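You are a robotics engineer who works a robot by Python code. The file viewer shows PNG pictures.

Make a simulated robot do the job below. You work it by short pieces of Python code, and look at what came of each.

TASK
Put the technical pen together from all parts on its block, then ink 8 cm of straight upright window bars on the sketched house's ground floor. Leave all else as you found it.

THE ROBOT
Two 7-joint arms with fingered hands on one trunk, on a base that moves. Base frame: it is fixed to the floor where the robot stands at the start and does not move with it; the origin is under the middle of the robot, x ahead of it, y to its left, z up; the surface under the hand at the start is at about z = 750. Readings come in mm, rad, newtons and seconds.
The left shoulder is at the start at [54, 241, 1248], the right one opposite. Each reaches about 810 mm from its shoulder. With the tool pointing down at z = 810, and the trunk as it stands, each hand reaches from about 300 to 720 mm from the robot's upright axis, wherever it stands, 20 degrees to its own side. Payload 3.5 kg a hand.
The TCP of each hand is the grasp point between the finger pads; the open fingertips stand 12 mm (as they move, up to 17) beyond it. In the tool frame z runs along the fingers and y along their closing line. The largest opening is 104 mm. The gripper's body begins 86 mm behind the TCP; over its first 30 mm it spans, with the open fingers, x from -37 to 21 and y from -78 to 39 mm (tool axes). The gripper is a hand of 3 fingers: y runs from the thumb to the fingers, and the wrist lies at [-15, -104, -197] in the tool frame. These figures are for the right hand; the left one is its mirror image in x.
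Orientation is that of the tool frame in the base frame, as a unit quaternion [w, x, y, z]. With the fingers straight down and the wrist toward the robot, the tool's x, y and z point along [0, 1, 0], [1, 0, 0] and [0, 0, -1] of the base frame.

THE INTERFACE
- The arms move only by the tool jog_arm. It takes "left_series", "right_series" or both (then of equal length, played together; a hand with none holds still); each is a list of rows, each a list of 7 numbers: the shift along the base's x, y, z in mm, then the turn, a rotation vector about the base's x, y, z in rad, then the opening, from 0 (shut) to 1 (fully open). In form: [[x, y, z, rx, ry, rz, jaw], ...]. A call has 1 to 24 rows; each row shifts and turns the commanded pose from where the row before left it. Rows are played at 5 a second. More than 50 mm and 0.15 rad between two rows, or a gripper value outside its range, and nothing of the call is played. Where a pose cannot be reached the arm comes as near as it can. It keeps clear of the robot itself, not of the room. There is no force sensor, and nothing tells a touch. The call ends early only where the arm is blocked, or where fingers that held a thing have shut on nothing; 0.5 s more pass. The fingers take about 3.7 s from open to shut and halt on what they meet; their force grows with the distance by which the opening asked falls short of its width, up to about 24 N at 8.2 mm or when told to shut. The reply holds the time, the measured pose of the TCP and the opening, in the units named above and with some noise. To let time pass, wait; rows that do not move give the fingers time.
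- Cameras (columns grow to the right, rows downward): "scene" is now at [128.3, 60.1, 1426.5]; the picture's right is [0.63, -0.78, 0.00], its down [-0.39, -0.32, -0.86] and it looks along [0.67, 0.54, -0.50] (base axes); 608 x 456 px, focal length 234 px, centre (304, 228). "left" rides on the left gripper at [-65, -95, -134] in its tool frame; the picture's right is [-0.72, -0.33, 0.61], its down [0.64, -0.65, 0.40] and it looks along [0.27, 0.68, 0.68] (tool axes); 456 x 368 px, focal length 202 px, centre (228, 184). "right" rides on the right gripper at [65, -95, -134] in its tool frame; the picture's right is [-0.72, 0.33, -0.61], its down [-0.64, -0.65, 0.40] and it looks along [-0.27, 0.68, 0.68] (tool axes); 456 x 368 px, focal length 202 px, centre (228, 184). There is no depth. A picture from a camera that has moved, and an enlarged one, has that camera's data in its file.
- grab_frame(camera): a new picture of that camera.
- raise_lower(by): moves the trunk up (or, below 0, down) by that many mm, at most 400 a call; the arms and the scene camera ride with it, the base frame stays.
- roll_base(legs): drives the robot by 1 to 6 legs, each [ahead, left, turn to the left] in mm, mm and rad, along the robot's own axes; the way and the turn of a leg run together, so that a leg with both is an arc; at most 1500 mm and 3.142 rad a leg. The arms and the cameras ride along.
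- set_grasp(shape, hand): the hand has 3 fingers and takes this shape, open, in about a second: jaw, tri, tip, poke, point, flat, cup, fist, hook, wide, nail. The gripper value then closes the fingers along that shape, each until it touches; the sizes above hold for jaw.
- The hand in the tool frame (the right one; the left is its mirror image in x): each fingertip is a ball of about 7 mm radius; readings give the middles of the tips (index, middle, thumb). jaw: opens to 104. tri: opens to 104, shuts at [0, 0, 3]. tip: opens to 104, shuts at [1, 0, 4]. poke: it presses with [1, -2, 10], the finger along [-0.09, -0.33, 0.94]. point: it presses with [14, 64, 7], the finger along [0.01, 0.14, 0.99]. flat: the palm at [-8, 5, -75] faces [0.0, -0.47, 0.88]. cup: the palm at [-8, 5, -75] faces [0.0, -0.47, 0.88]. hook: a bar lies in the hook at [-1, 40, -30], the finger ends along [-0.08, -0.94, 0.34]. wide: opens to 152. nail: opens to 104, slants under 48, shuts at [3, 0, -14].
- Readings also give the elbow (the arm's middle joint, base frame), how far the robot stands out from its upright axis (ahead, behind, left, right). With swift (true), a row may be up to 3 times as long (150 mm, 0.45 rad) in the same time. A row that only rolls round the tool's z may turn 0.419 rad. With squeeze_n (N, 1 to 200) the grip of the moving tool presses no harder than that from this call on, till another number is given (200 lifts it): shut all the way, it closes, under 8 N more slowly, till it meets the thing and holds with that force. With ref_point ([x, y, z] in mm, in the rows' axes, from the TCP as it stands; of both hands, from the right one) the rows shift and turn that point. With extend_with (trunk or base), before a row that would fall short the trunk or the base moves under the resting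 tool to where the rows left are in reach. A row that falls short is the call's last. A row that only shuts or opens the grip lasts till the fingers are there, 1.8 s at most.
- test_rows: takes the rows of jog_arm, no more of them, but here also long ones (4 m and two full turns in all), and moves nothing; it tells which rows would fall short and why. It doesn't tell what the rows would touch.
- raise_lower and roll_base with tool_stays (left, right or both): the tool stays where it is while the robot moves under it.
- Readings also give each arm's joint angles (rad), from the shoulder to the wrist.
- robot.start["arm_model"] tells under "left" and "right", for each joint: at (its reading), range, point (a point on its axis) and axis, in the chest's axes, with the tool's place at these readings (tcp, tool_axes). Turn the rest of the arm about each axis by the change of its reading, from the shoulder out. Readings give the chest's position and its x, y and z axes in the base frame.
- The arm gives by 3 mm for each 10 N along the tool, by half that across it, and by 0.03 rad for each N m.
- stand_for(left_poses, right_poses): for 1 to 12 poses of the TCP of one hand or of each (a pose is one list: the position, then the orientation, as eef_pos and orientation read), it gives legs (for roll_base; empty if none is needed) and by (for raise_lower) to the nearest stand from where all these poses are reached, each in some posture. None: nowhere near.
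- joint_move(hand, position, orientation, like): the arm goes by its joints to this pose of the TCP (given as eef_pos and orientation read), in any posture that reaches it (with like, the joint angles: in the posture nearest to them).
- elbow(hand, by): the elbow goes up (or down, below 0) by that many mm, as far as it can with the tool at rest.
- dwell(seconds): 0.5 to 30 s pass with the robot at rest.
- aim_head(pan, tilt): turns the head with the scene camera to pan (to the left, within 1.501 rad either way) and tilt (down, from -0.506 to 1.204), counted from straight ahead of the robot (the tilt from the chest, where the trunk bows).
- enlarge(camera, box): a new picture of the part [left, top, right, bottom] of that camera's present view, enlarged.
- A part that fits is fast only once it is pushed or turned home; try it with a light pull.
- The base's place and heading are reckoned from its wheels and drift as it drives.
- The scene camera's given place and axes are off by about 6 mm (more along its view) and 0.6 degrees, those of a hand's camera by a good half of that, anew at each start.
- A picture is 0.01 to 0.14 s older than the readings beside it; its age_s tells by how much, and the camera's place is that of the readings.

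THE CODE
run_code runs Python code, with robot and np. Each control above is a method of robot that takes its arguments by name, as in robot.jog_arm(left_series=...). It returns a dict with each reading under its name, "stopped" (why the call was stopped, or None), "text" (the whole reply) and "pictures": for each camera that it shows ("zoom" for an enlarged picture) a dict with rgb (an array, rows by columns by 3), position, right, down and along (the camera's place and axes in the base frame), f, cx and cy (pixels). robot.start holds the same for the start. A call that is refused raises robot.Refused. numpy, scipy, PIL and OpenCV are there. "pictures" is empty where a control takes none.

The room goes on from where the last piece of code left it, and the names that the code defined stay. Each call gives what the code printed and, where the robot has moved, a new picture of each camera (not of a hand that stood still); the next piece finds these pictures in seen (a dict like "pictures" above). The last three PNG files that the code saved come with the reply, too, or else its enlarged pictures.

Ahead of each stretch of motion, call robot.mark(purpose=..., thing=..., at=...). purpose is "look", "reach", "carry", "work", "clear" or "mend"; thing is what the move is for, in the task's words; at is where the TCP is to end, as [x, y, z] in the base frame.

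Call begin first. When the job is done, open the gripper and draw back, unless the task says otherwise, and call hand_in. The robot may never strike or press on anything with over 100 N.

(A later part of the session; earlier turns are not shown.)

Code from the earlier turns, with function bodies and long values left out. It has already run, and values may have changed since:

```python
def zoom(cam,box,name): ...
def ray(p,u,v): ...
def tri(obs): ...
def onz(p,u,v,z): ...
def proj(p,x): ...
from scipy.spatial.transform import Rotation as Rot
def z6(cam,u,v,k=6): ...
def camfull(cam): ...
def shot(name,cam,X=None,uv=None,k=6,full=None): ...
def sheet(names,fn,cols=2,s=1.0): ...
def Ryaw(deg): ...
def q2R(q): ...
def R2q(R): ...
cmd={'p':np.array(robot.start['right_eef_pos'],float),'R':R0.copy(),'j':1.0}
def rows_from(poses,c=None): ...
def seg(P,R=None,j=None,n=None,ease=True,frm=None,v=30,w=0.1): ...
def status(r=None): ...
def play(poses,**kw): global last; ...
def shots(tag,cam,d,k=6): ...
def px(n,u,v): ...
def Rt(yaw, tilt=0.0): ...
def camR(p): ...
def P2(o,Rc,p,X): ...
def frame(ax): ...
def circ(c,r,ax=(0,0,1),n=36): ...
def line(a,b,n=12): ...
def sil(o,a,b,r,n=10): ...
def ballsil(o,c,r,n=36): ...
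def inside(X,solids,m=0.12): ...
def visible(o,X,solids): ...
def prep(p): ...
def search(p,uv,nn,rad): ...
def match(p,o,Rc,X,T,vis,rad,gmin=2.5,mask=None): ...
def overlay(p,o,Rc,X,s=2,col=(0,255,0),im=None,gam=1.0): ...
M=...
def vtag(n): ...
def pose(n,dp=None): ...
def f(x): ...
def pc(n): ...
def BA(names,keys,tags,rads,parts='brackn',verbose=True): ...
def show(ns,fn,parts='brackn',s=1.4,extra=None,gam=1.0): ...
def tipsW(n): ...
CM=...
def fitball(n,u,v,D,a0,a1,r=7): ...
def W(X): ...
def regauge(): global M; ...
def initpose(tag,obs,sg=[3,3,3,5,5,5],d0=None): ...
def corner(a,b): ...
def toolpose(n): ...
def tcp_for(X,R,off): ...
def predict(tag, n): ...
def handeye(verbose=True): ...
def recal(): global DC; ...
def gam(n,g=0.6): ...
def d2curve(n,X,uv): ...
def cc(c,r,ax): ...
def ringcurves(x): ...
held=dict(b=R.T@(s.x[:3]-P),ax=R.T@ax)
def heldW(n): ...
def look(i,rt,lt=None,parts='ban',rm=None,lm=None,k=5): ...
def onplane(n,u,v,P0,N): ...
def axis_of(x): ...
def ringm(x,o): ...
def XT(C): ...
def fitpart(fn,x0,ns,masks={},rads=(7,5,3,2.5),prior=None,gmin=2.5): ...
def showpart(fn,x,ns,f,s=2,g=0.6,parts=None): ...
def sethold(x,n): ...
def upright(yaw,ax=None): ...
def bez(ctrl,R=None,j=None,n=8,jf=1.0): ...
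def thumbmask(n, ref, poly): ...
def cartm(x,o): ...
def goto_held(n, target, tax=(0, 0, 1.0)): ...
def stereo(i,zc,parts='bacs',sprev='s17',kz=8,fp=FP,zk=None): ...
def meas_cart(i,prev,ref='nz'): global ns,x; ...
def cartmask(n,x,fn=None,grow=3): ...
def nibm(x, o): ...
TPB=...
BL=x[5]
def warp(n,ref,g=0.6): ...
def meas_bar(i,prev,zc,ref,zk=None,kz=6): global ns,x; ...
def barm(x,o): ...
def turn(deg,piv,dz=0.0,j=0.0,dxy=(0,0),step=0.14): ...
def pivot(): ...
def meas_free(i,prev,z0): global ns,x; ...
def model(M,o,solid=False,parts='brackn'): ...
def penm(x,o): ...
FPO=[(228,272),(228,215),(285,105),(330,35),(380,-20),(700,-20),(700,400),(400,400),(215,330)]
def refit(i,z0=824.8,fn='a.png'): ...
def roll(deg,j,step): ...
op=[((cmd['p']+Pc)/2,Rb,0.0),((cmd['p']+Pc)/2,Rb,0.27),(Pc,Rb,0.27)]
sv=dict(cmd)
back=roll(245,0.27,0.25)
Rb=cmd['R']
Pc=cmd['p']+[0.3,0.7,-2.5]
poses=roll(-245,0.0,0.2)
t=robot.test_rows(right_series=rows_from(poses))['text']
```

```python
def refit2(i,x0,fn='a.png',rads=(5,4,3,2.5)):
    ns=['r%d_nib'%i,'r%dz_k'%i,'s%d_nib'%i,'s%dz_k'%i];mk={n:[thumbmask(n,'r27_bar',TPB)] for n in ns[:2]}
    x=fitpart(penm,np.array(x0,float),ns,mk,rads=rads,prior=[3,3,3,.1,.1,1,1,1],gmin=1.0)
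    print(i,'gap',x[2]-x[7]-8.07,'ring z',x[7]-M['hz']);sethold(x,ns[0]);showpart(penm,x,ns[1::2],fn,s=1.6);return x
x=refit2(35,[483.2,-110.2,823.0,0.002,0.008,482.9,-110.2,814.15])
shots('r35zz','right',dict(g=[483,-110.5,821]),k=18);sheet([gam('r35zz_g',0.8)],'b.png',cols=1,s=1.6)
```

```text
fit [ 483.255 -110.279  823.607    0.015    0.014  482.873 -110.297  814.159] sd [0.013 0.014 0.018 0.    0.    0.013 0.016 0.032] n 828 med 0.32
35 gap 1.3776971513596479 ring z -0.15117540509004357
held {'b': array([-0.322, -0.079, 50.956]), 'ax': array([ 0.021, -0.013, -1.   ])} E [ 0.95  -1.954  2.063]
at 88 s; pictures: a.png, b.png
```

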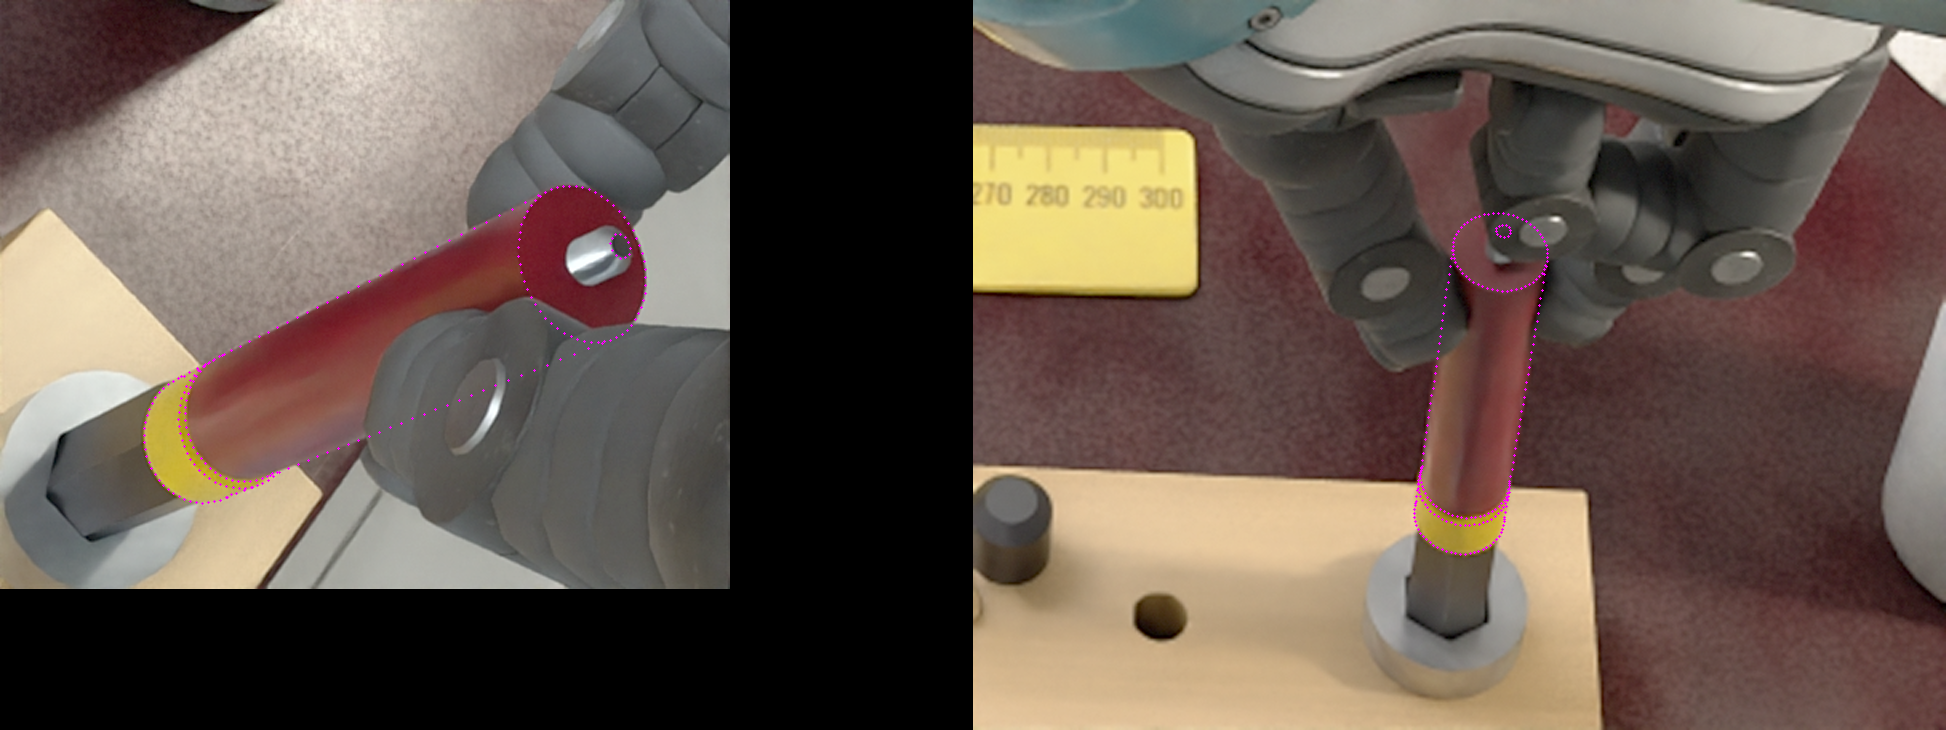

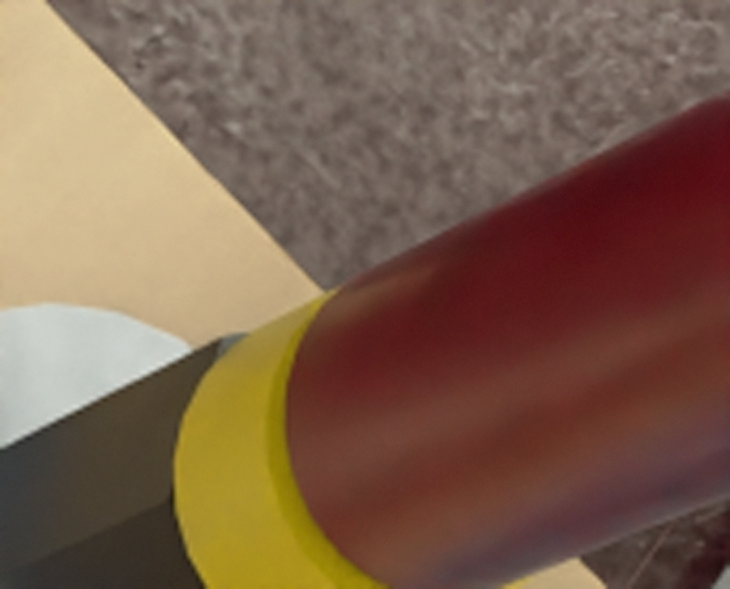

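```python
for i in (31,32,33,34,35):
    P,R=toolpose('r%d_nib'%i);print(i,1e3*Rot.from_matrix(R@CM['r%d'%i][1].T).as_rotvec(),P-CM['r%d'%i][0])
A_,B_=warp('r33z_k','r35z_k'),gam('r35z_k')
C_=np.stack([A_.mean(2),B_.mean(2),B_.mean(2)],-1).astype(np.uint8)
sheet([C_],'a.png',s=2.4,cols=1)
```

```text
31 [6.413 0.953 2.557] [-0.085 -1.809  1.446]
32 [-4.627  0.482  0.568] [ 0.397 -1.598  0.447]
33 [-0.28  -5.747  0.694] [ 0.441 -2.32   2.251]
34 [-1.08  17.448 -0.385] [ 0.949 -2.313  2.419]
35 [ 0.466 -4.541 -4.519] [ 0.95  -1.954  2.063]
at 88 s; pictures: a.png
```

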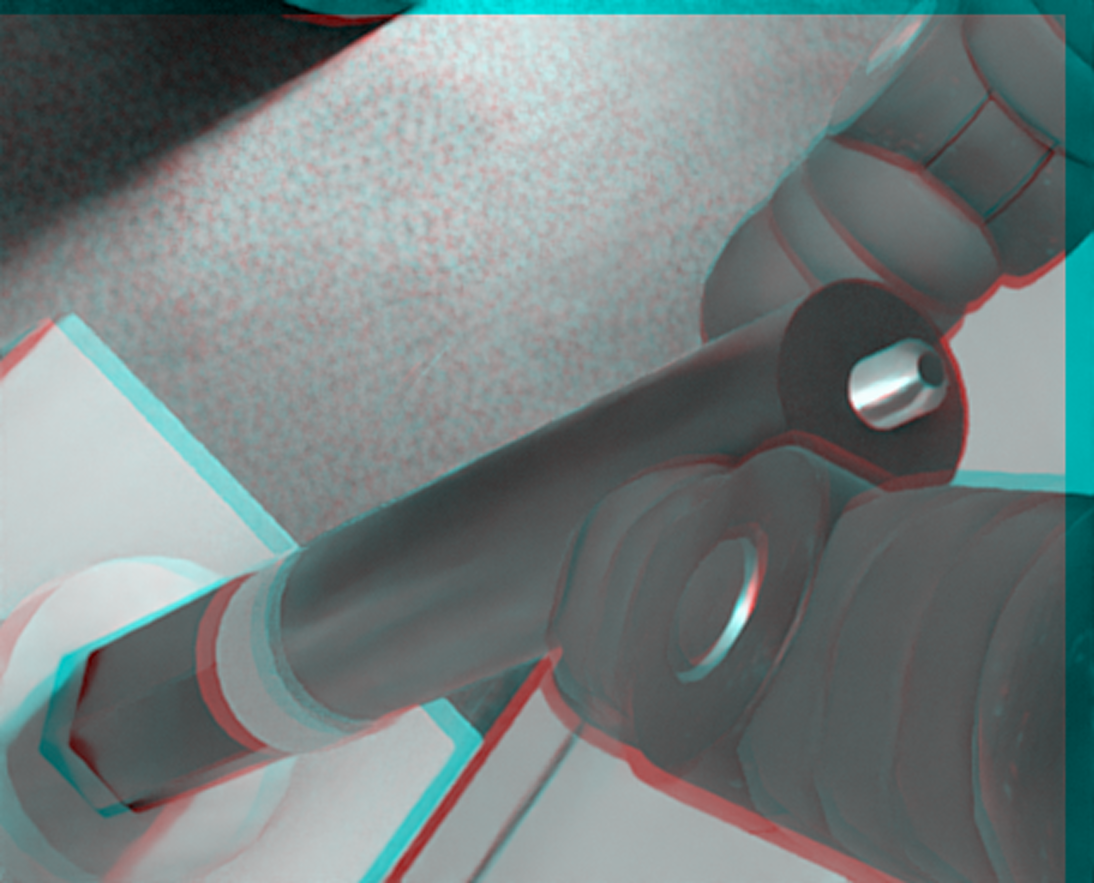

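```python
def stroke(z,deg=245,sq=16):
    Rb=cmd['R'];Pc=np.array([482.2,-108.7,z]);Pm=(cmd['p']+Pc)/2
    op=[(Pm,Rb,0.0),(Pm,Rb,0.27),(Pc,Rb,0.27)]
    sv=dict(cmd);cmd['p']=Pc;back=roll(deg,0.27,0.25);cmd.update(sv)
    r=play(op+back)
    if r['stopped']: return False
    Rb=cmd['R'];r=play([(Pc,Rb,0.0),(Pc+[-0.3,-0.2,-0.6],Rb,0.0)],squeeze_n=sq)
    if r['stopped'] or r['right_grip_width']>15: return False
    r=play(roll(-deg,0.0,0.2))
    return not r['stopped']
if stroke(872.0):
    ns=stereo(36,826,parts='bcshP',sprev='s35',kz=6,fp=FPO,zk=850);x=refit2(36,[482.9,-110.6,822.7,0.005,0.005,482.6,-110.6,814.15],rads=(8,6,4,3,2.5))
    P,R=toolpose('r36_nib');print(1e3*Rot.from_matrix(R@cmd['R'].T).as_rotvec())
    shots('r36zz','right',dict(g=[483,-110.5,821]),k=18);sheet([gam('r35zz_g',0.8),gam('r36zz_g',0.8)],'b.png',s=1.6)
```

```text
t 94.4 stopped None pos [ 481.7 -108.5  873.9] err [-0.5  0.2  1.9] rot err [-0.003  0.     0.004] w 29.0 tips [[-0.3, 21.0, 4.1], [-8.7, -3.8, -49.0], [0.0, -21.7, 3.1]]
t 96.3 stopped None pos [ 480.9 -110.2  874.1] err [-1.  -1.3  2.7] rot err [-0.003  0.     0.001] w 9.8 tips [[0.6, 8.7, 4.7], [-10.0, -3.0, -54.3], [0.6, -12.0, 2.1]]
t 101.5 stopped None pos [ 482.4 -110.8  874.3] err [ 0.5 -1.9  2.9] rot err [ 0.002 -0.004 -0.003] w 8.1 tips [[1.6, 8.6, 4.4], [-7.2, -2.1, -57.8], [0.8, -11.7, 2.2]]
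fit [ 481.406 -111.911  821.65     0.025    0.015  480.573 -111.276  814.24 ] sd [0.027 0.031 0.036 0.001 0.001 0.014 0.017 0.032] n 612 med 0.76
36 gap -0.6600264982709589 ring z -0.0698581612008411
held {'b': array([-0.479,  0.317, 52.024]), 'ax': array([ 0.028, -0.012, -1.   ])} E [-0.132 -2.602  2.275]
[-0.981 -1.677 -0.606]
at 101 s; pictures: scene, a.png, b.png
```

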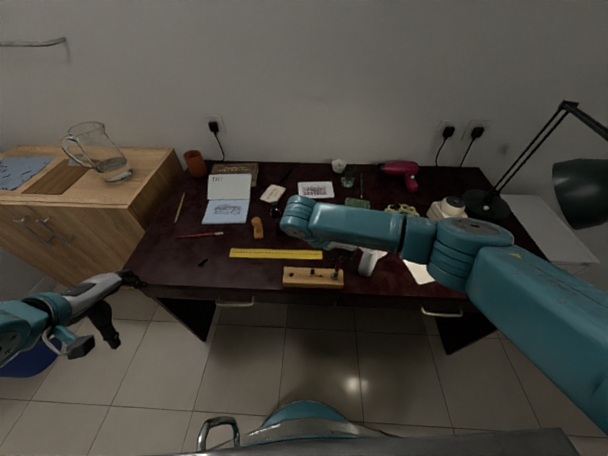

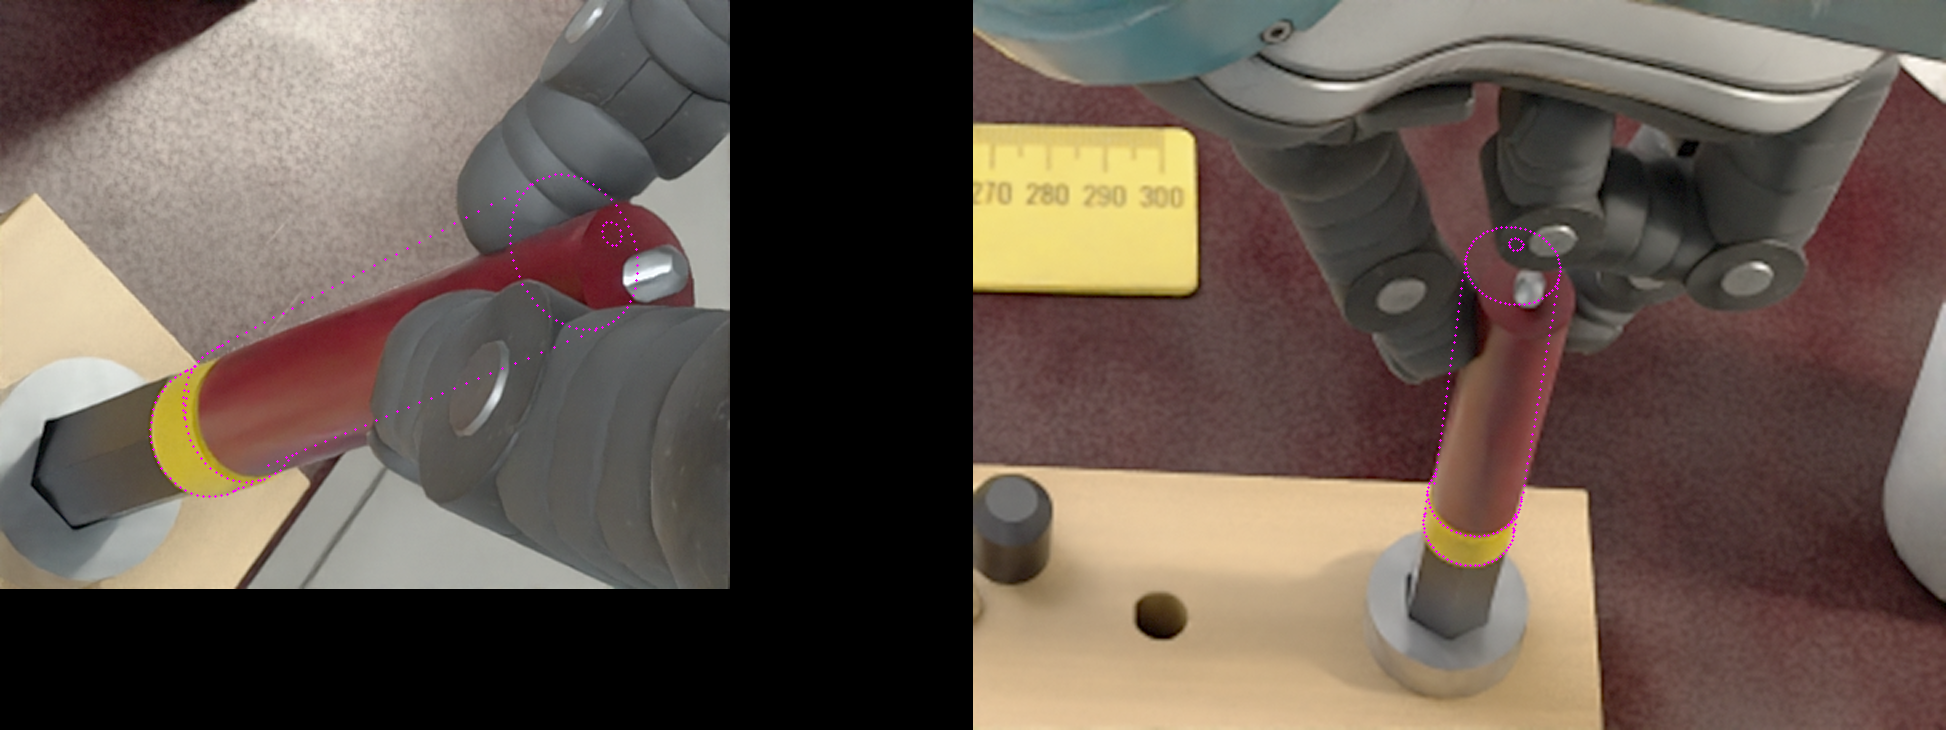

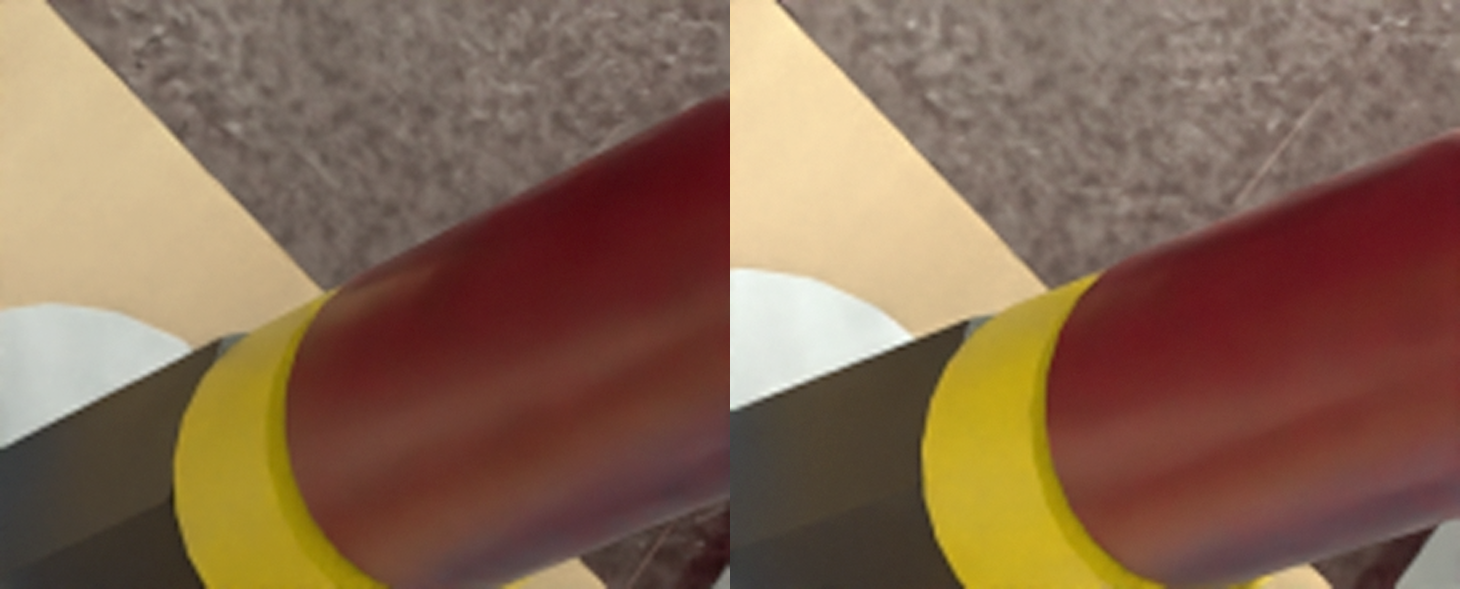

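```python
t0=tri([(pc('r36z_k'),680/1.6,266/1.6),(pc('s36z_k'),(1531-973)/1.6,282/1.6)]);print(t0)
b0=np.array([480.2,-111.3,823.0]);d=t0[0]-b0;print(np.linalg.norm(d)-5-BL)
x=refit2(36,np.r_[b0,d[:2]/d[2],480.6,-111.27,814.2],rads=(6,4,3,2.5))
print('at pinch',held['b']+held['ax']*(held['b'][2]-3.3))
```

```text
(array([ 476.496, -112.287,  886.306]), [0.42, 0.42])
-0.40313722750317993
fit [ 480.544 -111.333  823.145   -0.058   -0.015  480.804 -111.021  814.496] sd [0.014 0.016 0.021 0.    0.    0.015 0.018 0.039] n 814 med 0.48
36 gap 0.5782658442175759 ring z 0.18632466733913589
held {'b': array([-1.285, -0.332, 50.528]), 'ax': array([-0.057,  0.011, -0.998])} E [-0.132 -2.602  2.275]
at pinch [-3.982  0.181  3.38 ]
at 101 s; pictures: a.png
```

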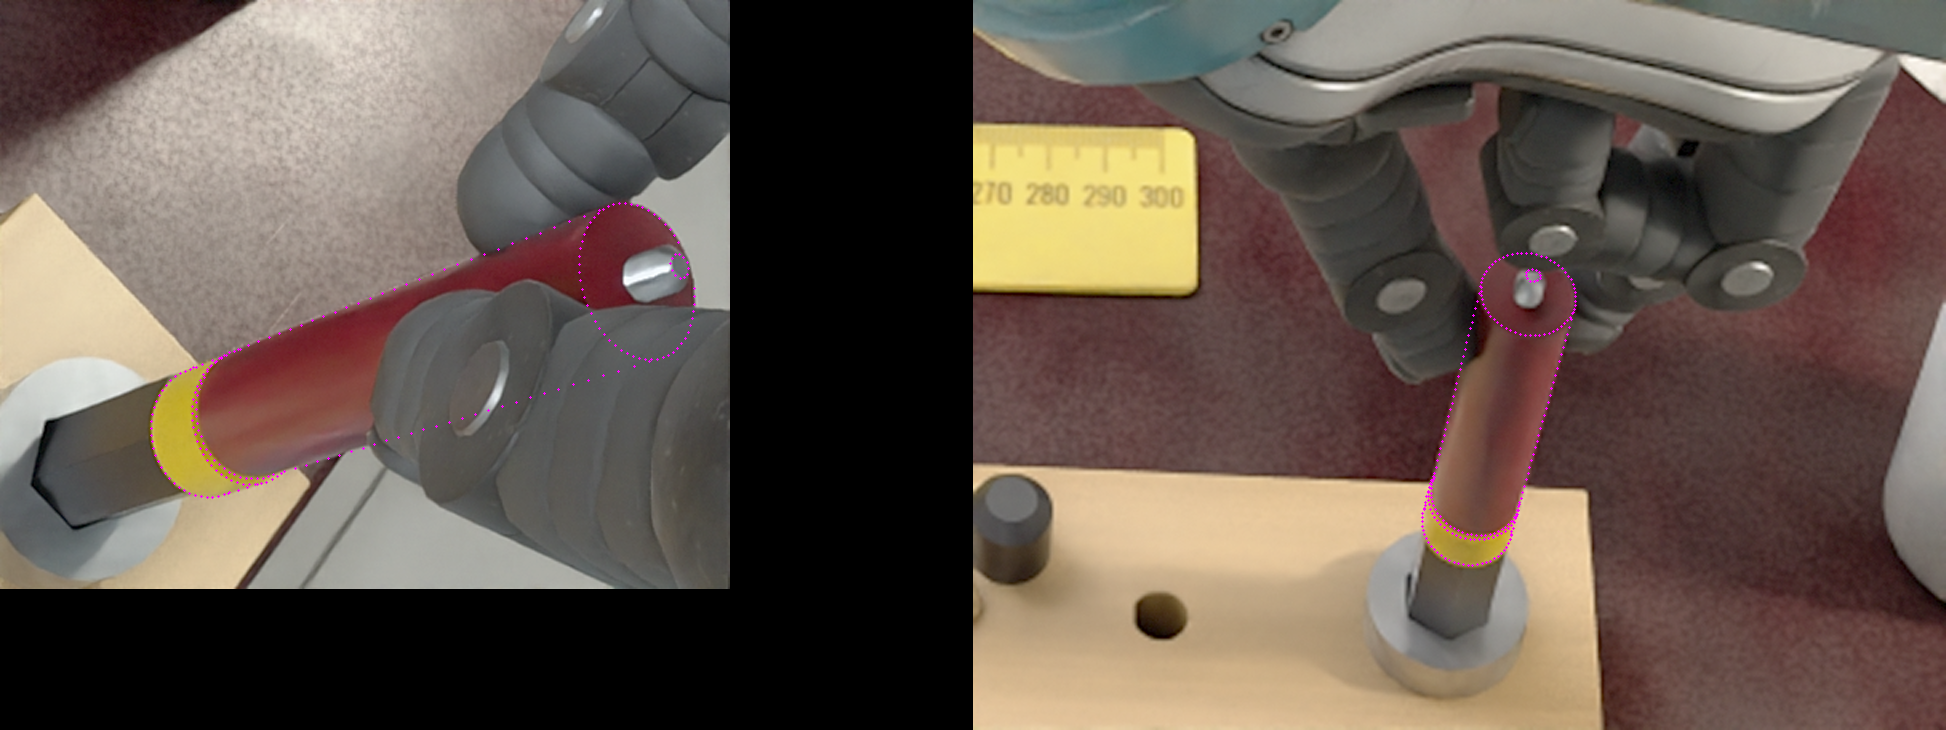

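```python
Rb=cmd['R'];P0=cmd['p'].copy();Pc=np.array([482.6,-109.0,888.0])
op=[(P0+[0.3,0,0.5],Rb,0.0),(P0+[0.3,0,0.5],Rb,0.27),((P0+Pc)/2,Rb,0.27),(Pc,Rb,0.27)]
sv=dict(cmd);cmd['p']=Pc;back=roll(215,0.27,0.27);cmd.update(sv)
r=play(op+back)
r=robot.set_grasp(shape='jaw',hand='right');last=r;cmd['j']=1.0
r=play(seg([482.5,-109.2,871.5],None,0.26,n=10))
ns=stereo(37,826,parts='bcshP',sprev='s35',kz=6,fp=FPO,zk=850);x=refit2(37,[482.6,-110.9,822.8,0.0,0.0,482.6,-110.9,814.2],rads=(8,6,4,3,2.5))
print('at pinch',held['b']+held['ax']*(held['b'][2]-3.3))
```

```text
t 107.6 stopped None pos [ 482.4 -109.3  890. ] err [-0.2 -0.3  2. ] rot err [-0.     0.006  0.002] w 30.1 tips [[-0.6, 21.0, 3.3], [-8.4, -4.4, -47.7], [-0.6, -22.1, 2.0]]
t 111.5 stopped None pos [ 482.1 -110.2  874.5] err [-0.4 -1.   3. ] rot err [-0.003  0.008 -0.002] w 26.7 tips [[6.2, 21.5, 4.1], [-11.0, 21.7, 4.5], [-0.4, -22.4, 2.5]]
fit [ 482.885 -110.964  823.015    0.006    0.009  482.615 -110.826  814.683] sd [0.015 0.021 0.022 0.    0.    0.012 0.022 0.043] n 802 med 0.6
37 gap 0.2627870039819342 ring z 0.3725132984840229
held {'b': array([-0.775, -0.116, 50.458]), 'ax': array([ 0.004,  0.007, -1.   ])} E [ 0.385 -1.852  1.98 ]
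at pinch [-0.592  0.196  3.301]
at 112 s; pictures: scene, right, a.png
```

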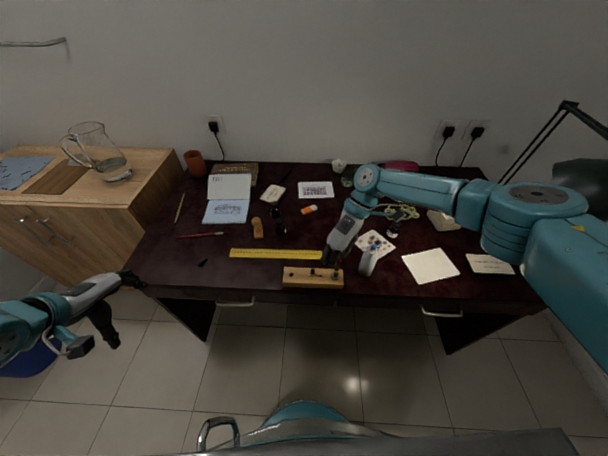

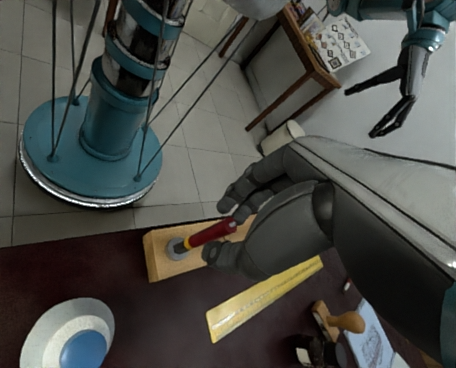

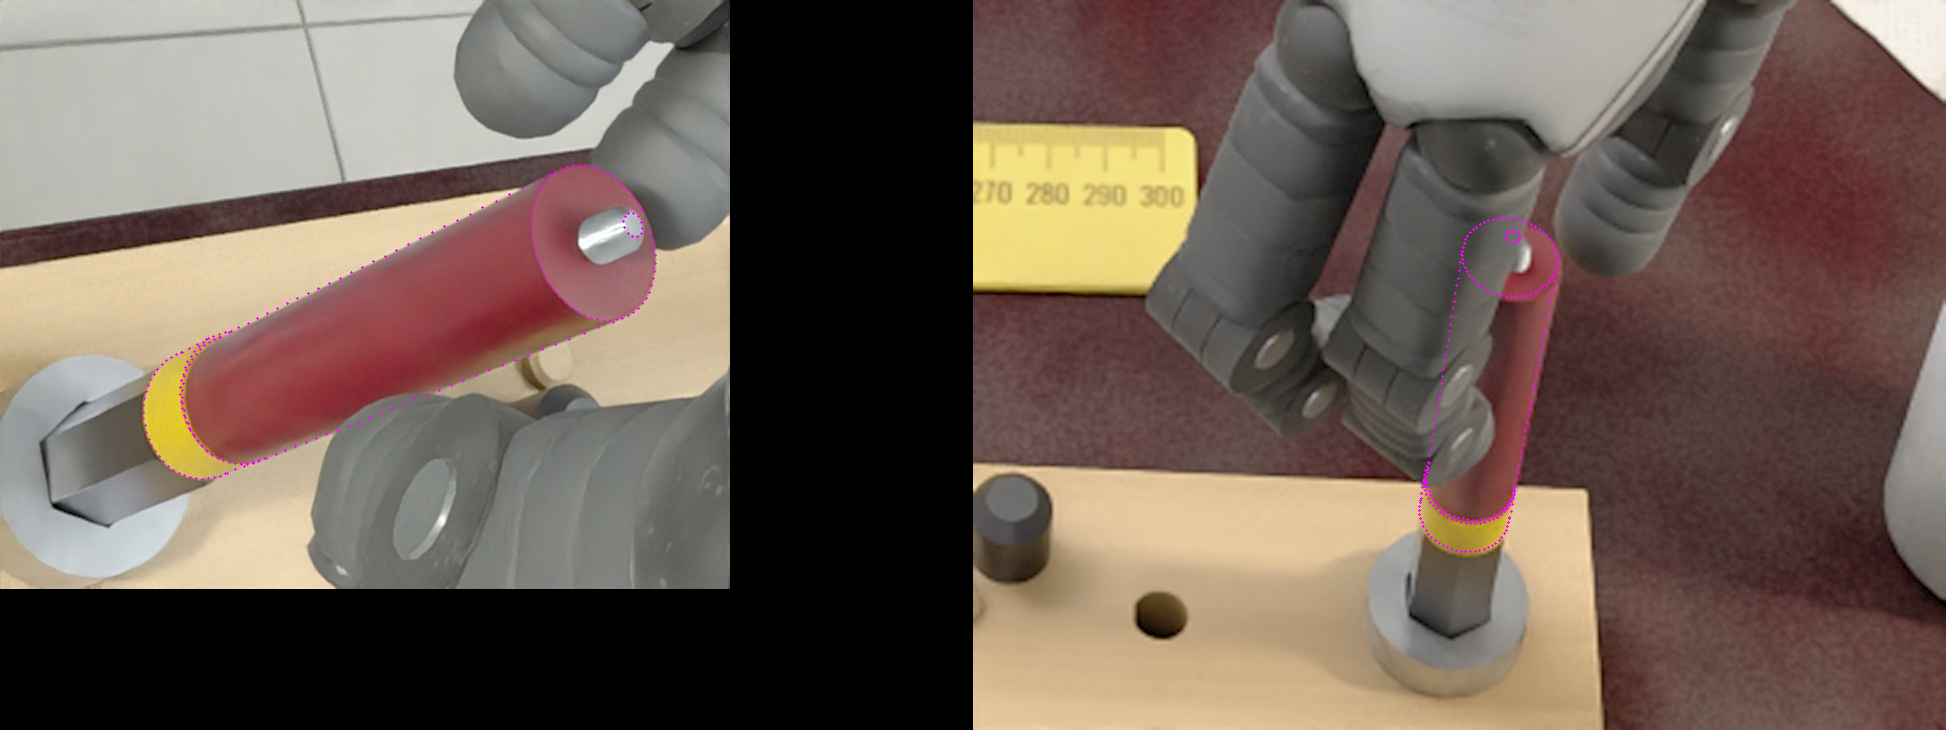

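```python
Rb=cmd['R'];P1=cmd['p']+Rb@np.array([-0.5,0,0])
r=play([(P1,Rb,0.2),(P1,Rb,0.0),(P1+[0,0,-0.3],Rb,0.0)],squeeze_n=16)
def meas_pen(i,prev,z0=822.7):
    global ns,x
    ns=stereo(i,826,parts='bcshP',sprev='s%d'%prev,kz=6,fp=FPO,zk=850);x=refit2(i,[482.7,-110.9,z0,0.0,0.0,482.6,-110.9,814.3],rads=(10,8,6,4,3,2.5))
    P,R=toolpose(ns[0]);print('at pinch',held['b']+held['ax']*(held['b'][2]-3.3),'rot err',1e3*Rot.from_matrix(R@cmd['R'].T).as_rotvec())
tips=np.array(r['right_fingertips'])
if abs(tips[0,1]-tips[2,1]-21)<3.5:
    r=play(roll(-70,0.0,0.17))
meas_pen(38,37)
```

```text
t 114.1 stopped None pos [ 482.  -110.1  874.4] err [-0.883 -1.221  3.2  ] rot err [-0.003  0.008 -0.002] w 4.7 tips [[6.6, 8.2, 4.6], [-11.3, 6.8, 2.5], [-0.3, -10.0, 2.5]]
t 116.2 stopped None pos [ 483.9 -110.6  872.9] err [ 1.017 -1.721  1.7  ] rot err [-0.  0. -0.] w 4.8 tips [[7.0, 8.7, 3.2], [-11.3, 6.8, 2.5], [-1.2, -10.6, 3.2]]
fit [ 484.081 -110.973  821.049    0.019    0.005  483.57  -110.651  814.09 ] sd [0.041 0.017 0.055 0.001 0.001 0.035 0.015 0.066] n 615 med 0.52
38 gap -1.1105143220381208 ring z -0.22012008095009605
held {'b': array([-0.579,  0.036, 51.53 ]), 'ax': array([-0.014,  0.02 , -1.   ])} E [ 0.492 -2.124  1.378]
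at pinch [-1.262  0.991  3.314] rot err [ 5.563 -3.625  2.172]
at 116 s; pictures: scene, right, a.png
```

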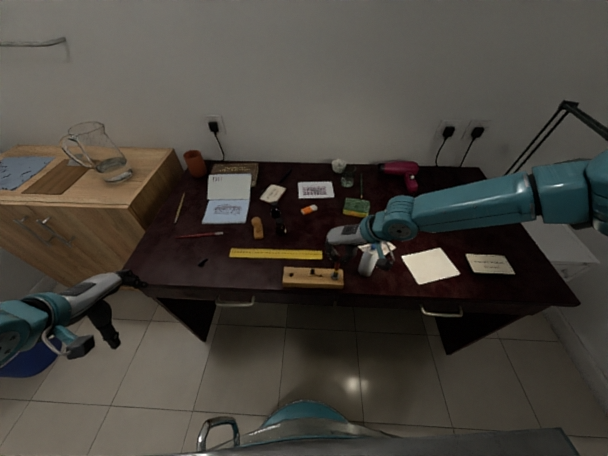

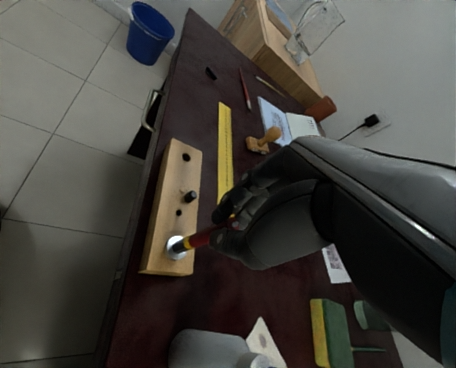

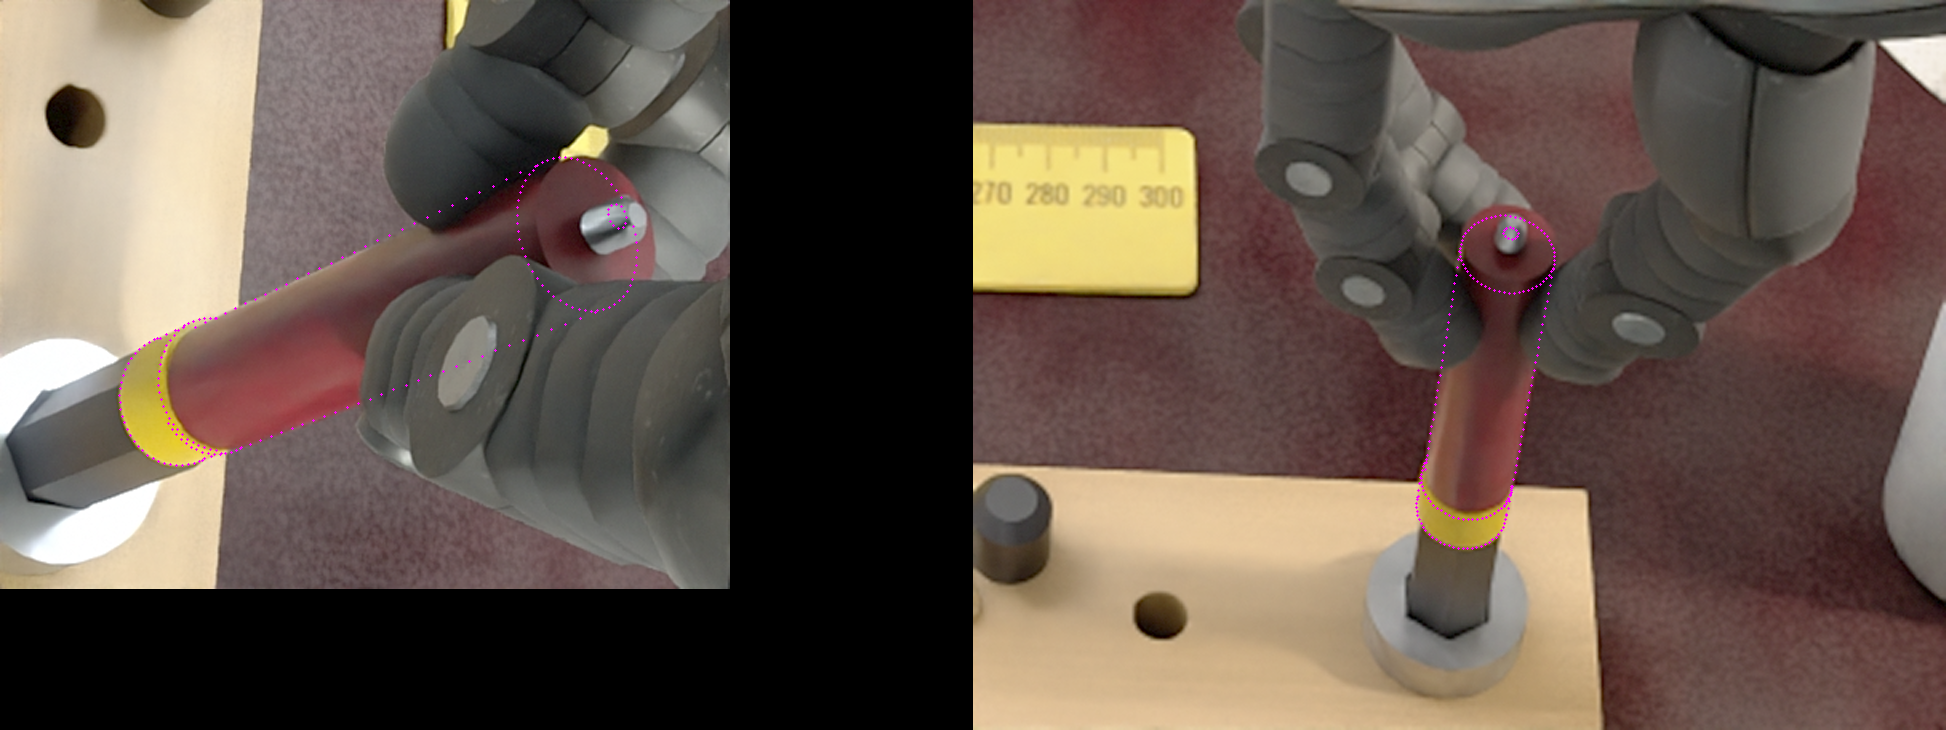

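```python
print(last['right_elbow'],last['right_joint angles'],last['stands out'])
t0=tri([(pc('r38z_k'),637/1.6,215/1.6),(pc('s38z_k'),(1513-973)/1.6,222/1.6)]);print(t0)
b0=np.array([483.7,-110.9,822.8]);d=t0[0]-b0
x=refit2(38,np.r_[b0,d[:2]/d[2],483.4,-110.7,814.3],rads=(5,4,3,2.5))
print('at pinch',held['b']+held['ax']*(held['b'][2]-3.3))
shots('r38zz','right',dict(g=[483,-110.5,821]),k=18);sheet([gam('r38zz_g',0.8)],'b.png',s=1.6,cols=1)
zoom('scene',[430,80,608,260],'lamp')
```

```text
[317.9, -388.8, 1239.4] [1.7, 0.593, -2.241, 1.679, 1.433, -0.278, 0.126] [526.0, 240.0, 538.0, 468.0]
(array([ 486.1  , -110.894,  886.359]), [0.03, 0.03])
fit [ 484.062 -110.9    822.669    0.032   -0.     483.535 -110.663  814.27 ] sd [0.022 0.012 0.029 0.    0.    0.034 0.014 0.064] n 854 med 0.46
38 gap 0.3286345179396264 ring z -0.03963017697788018
held {'b': array([-0.526,  0.1  , 49.91 ]), 'ax': array([-0.028,  0.022, -0.999])} E [ 0.492 -2.124  1.378]
at pinch [-1.834  1.136  3.33 ]
lamp (456, 608, 3) {'position': [136.0, -4.3, 1397.9], 'right': [-0.0514, -0.9987, -0.0001], 'down': [-0.7509, 0.0387, -0.6593], 'along': [0.6584, -0.0339, -0.7519], 'f': 592.0, 'cx': -162.1, 'cy': 374.9, 'age_s': 0.047}
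at 116 s; pictures: a.png, b.png, lamp.png
```

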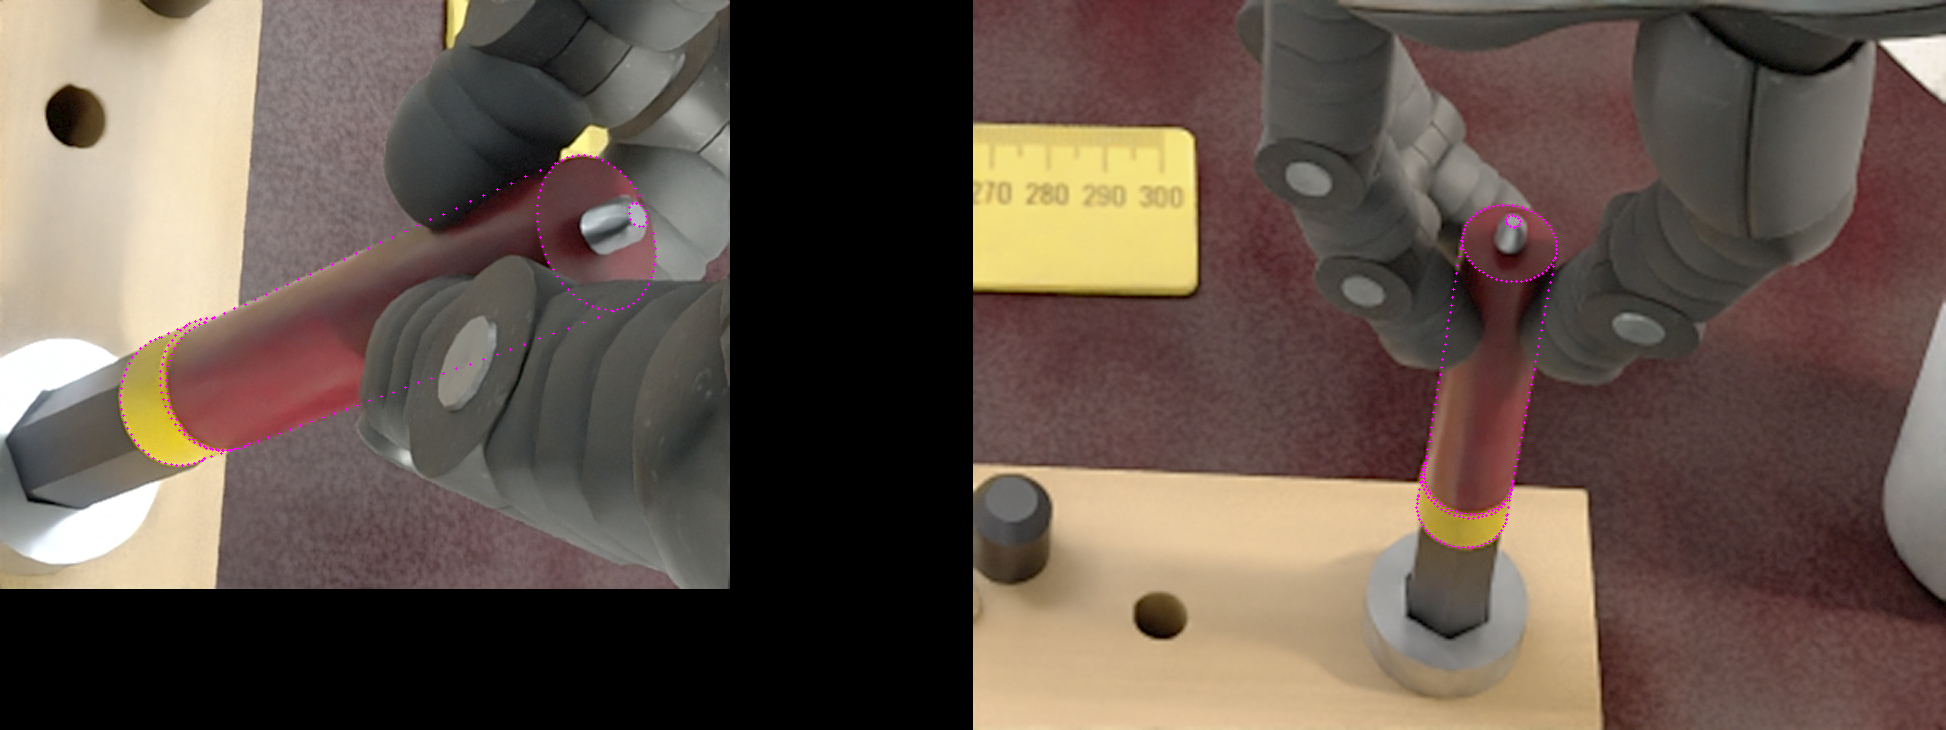

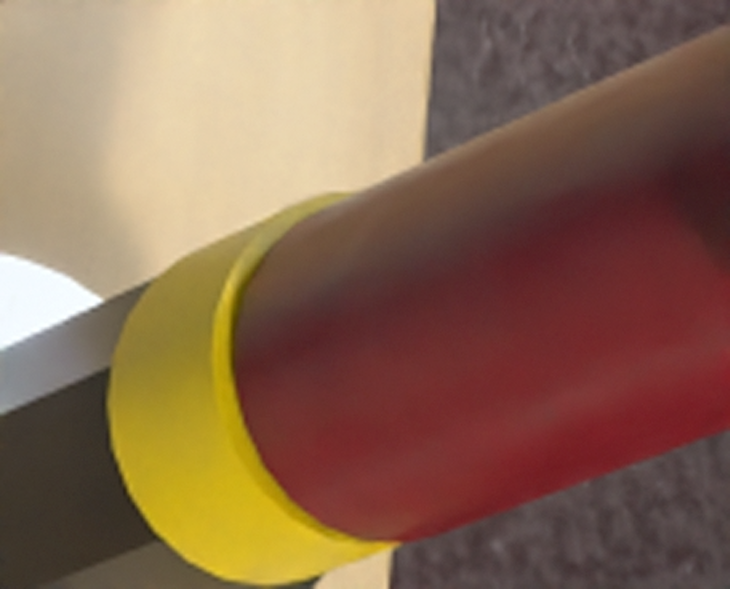

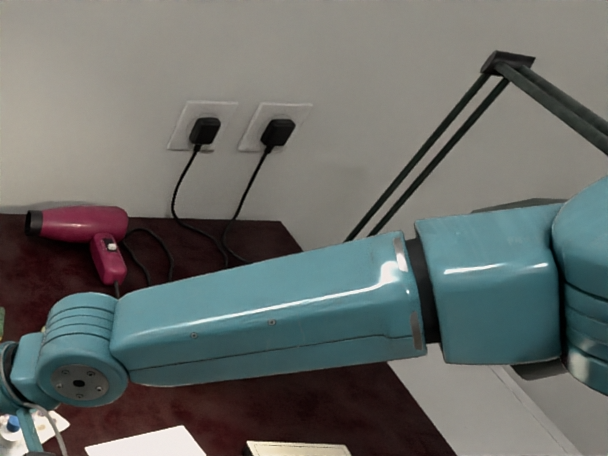

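```python
pr=dict(pc('r33_nib'),f=201.5,cx=228,cy=184);ps=dict(pc('s33_nib'),f=233.7,cx=304,cy=228)
print('lamp head',tri([(pr,450,18),(ps,580,205)]))
piv=cmd['p']+cmd['R']@np.array([-1.8,1.1,3.3])
poses=turn(-138,piv,dz=-0.8,step=0.135)
poses=[(P_+np.array([-2.7,0.1,0])*min(1,(k+1)/3),R_,j_) for k,(P_,R_,j_) in enumerate(poses)]
t=robot.test_rows(right_series=rows_from(poses))['text'];print(t,len(poses))
if 'every row is in reach' in t:
    r=play(poses);meas_pen(39,38,822.4)
    shots('r39zz','right',dict(g=[483,-110.5,821]),k=18);sheet([gam('r36zz_g',0.8),gam('r39zz_g',0.8)],'b.png',s=1.6)
```

```text
lamp head (array([ 419.777, -513.878, 1110.448]), [2.16, 2.16])
every row is in reach
right fingertips at the last pose, as now bent (base frame): [[493.0, -114.0, 870.0], [475.0, -117.0, 870.0], [481.0, -98.0, 870.0]] 18
t 120.2 stopped None pos [ 484.3 -109.1  872.4] err [ 0.476 -1.824  2.   ] rot err [ 0.    -0.002 -0.007] w 4.3 tips [[6.9, 7.9, 3.7], [-11.5, 6.5, 4.0], [-0.8, -10.6, 3.4]]
fit [ 482.853 -110.628  822.893    0.       0.003  482.601 -110.39   814.835] sd [0.013 0.015 0.019 0.    0.    0.014 0.018 0.038] n 846 med 0.5
39 gap -0.011985940330824008 ring z 0.5253490412452493
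held {'b': array([-2.103,  1.254, 50.313]), 'ax': array([ 0.005, -0.002, -1.   ])} E [ 0.615 -1.697  2.814]
at pinch [-1.87   1.175  3.301] rot err [ 0.001 -4.357 -5.261]
at 120 s; pictures: scene, right, a.png, b.png
```

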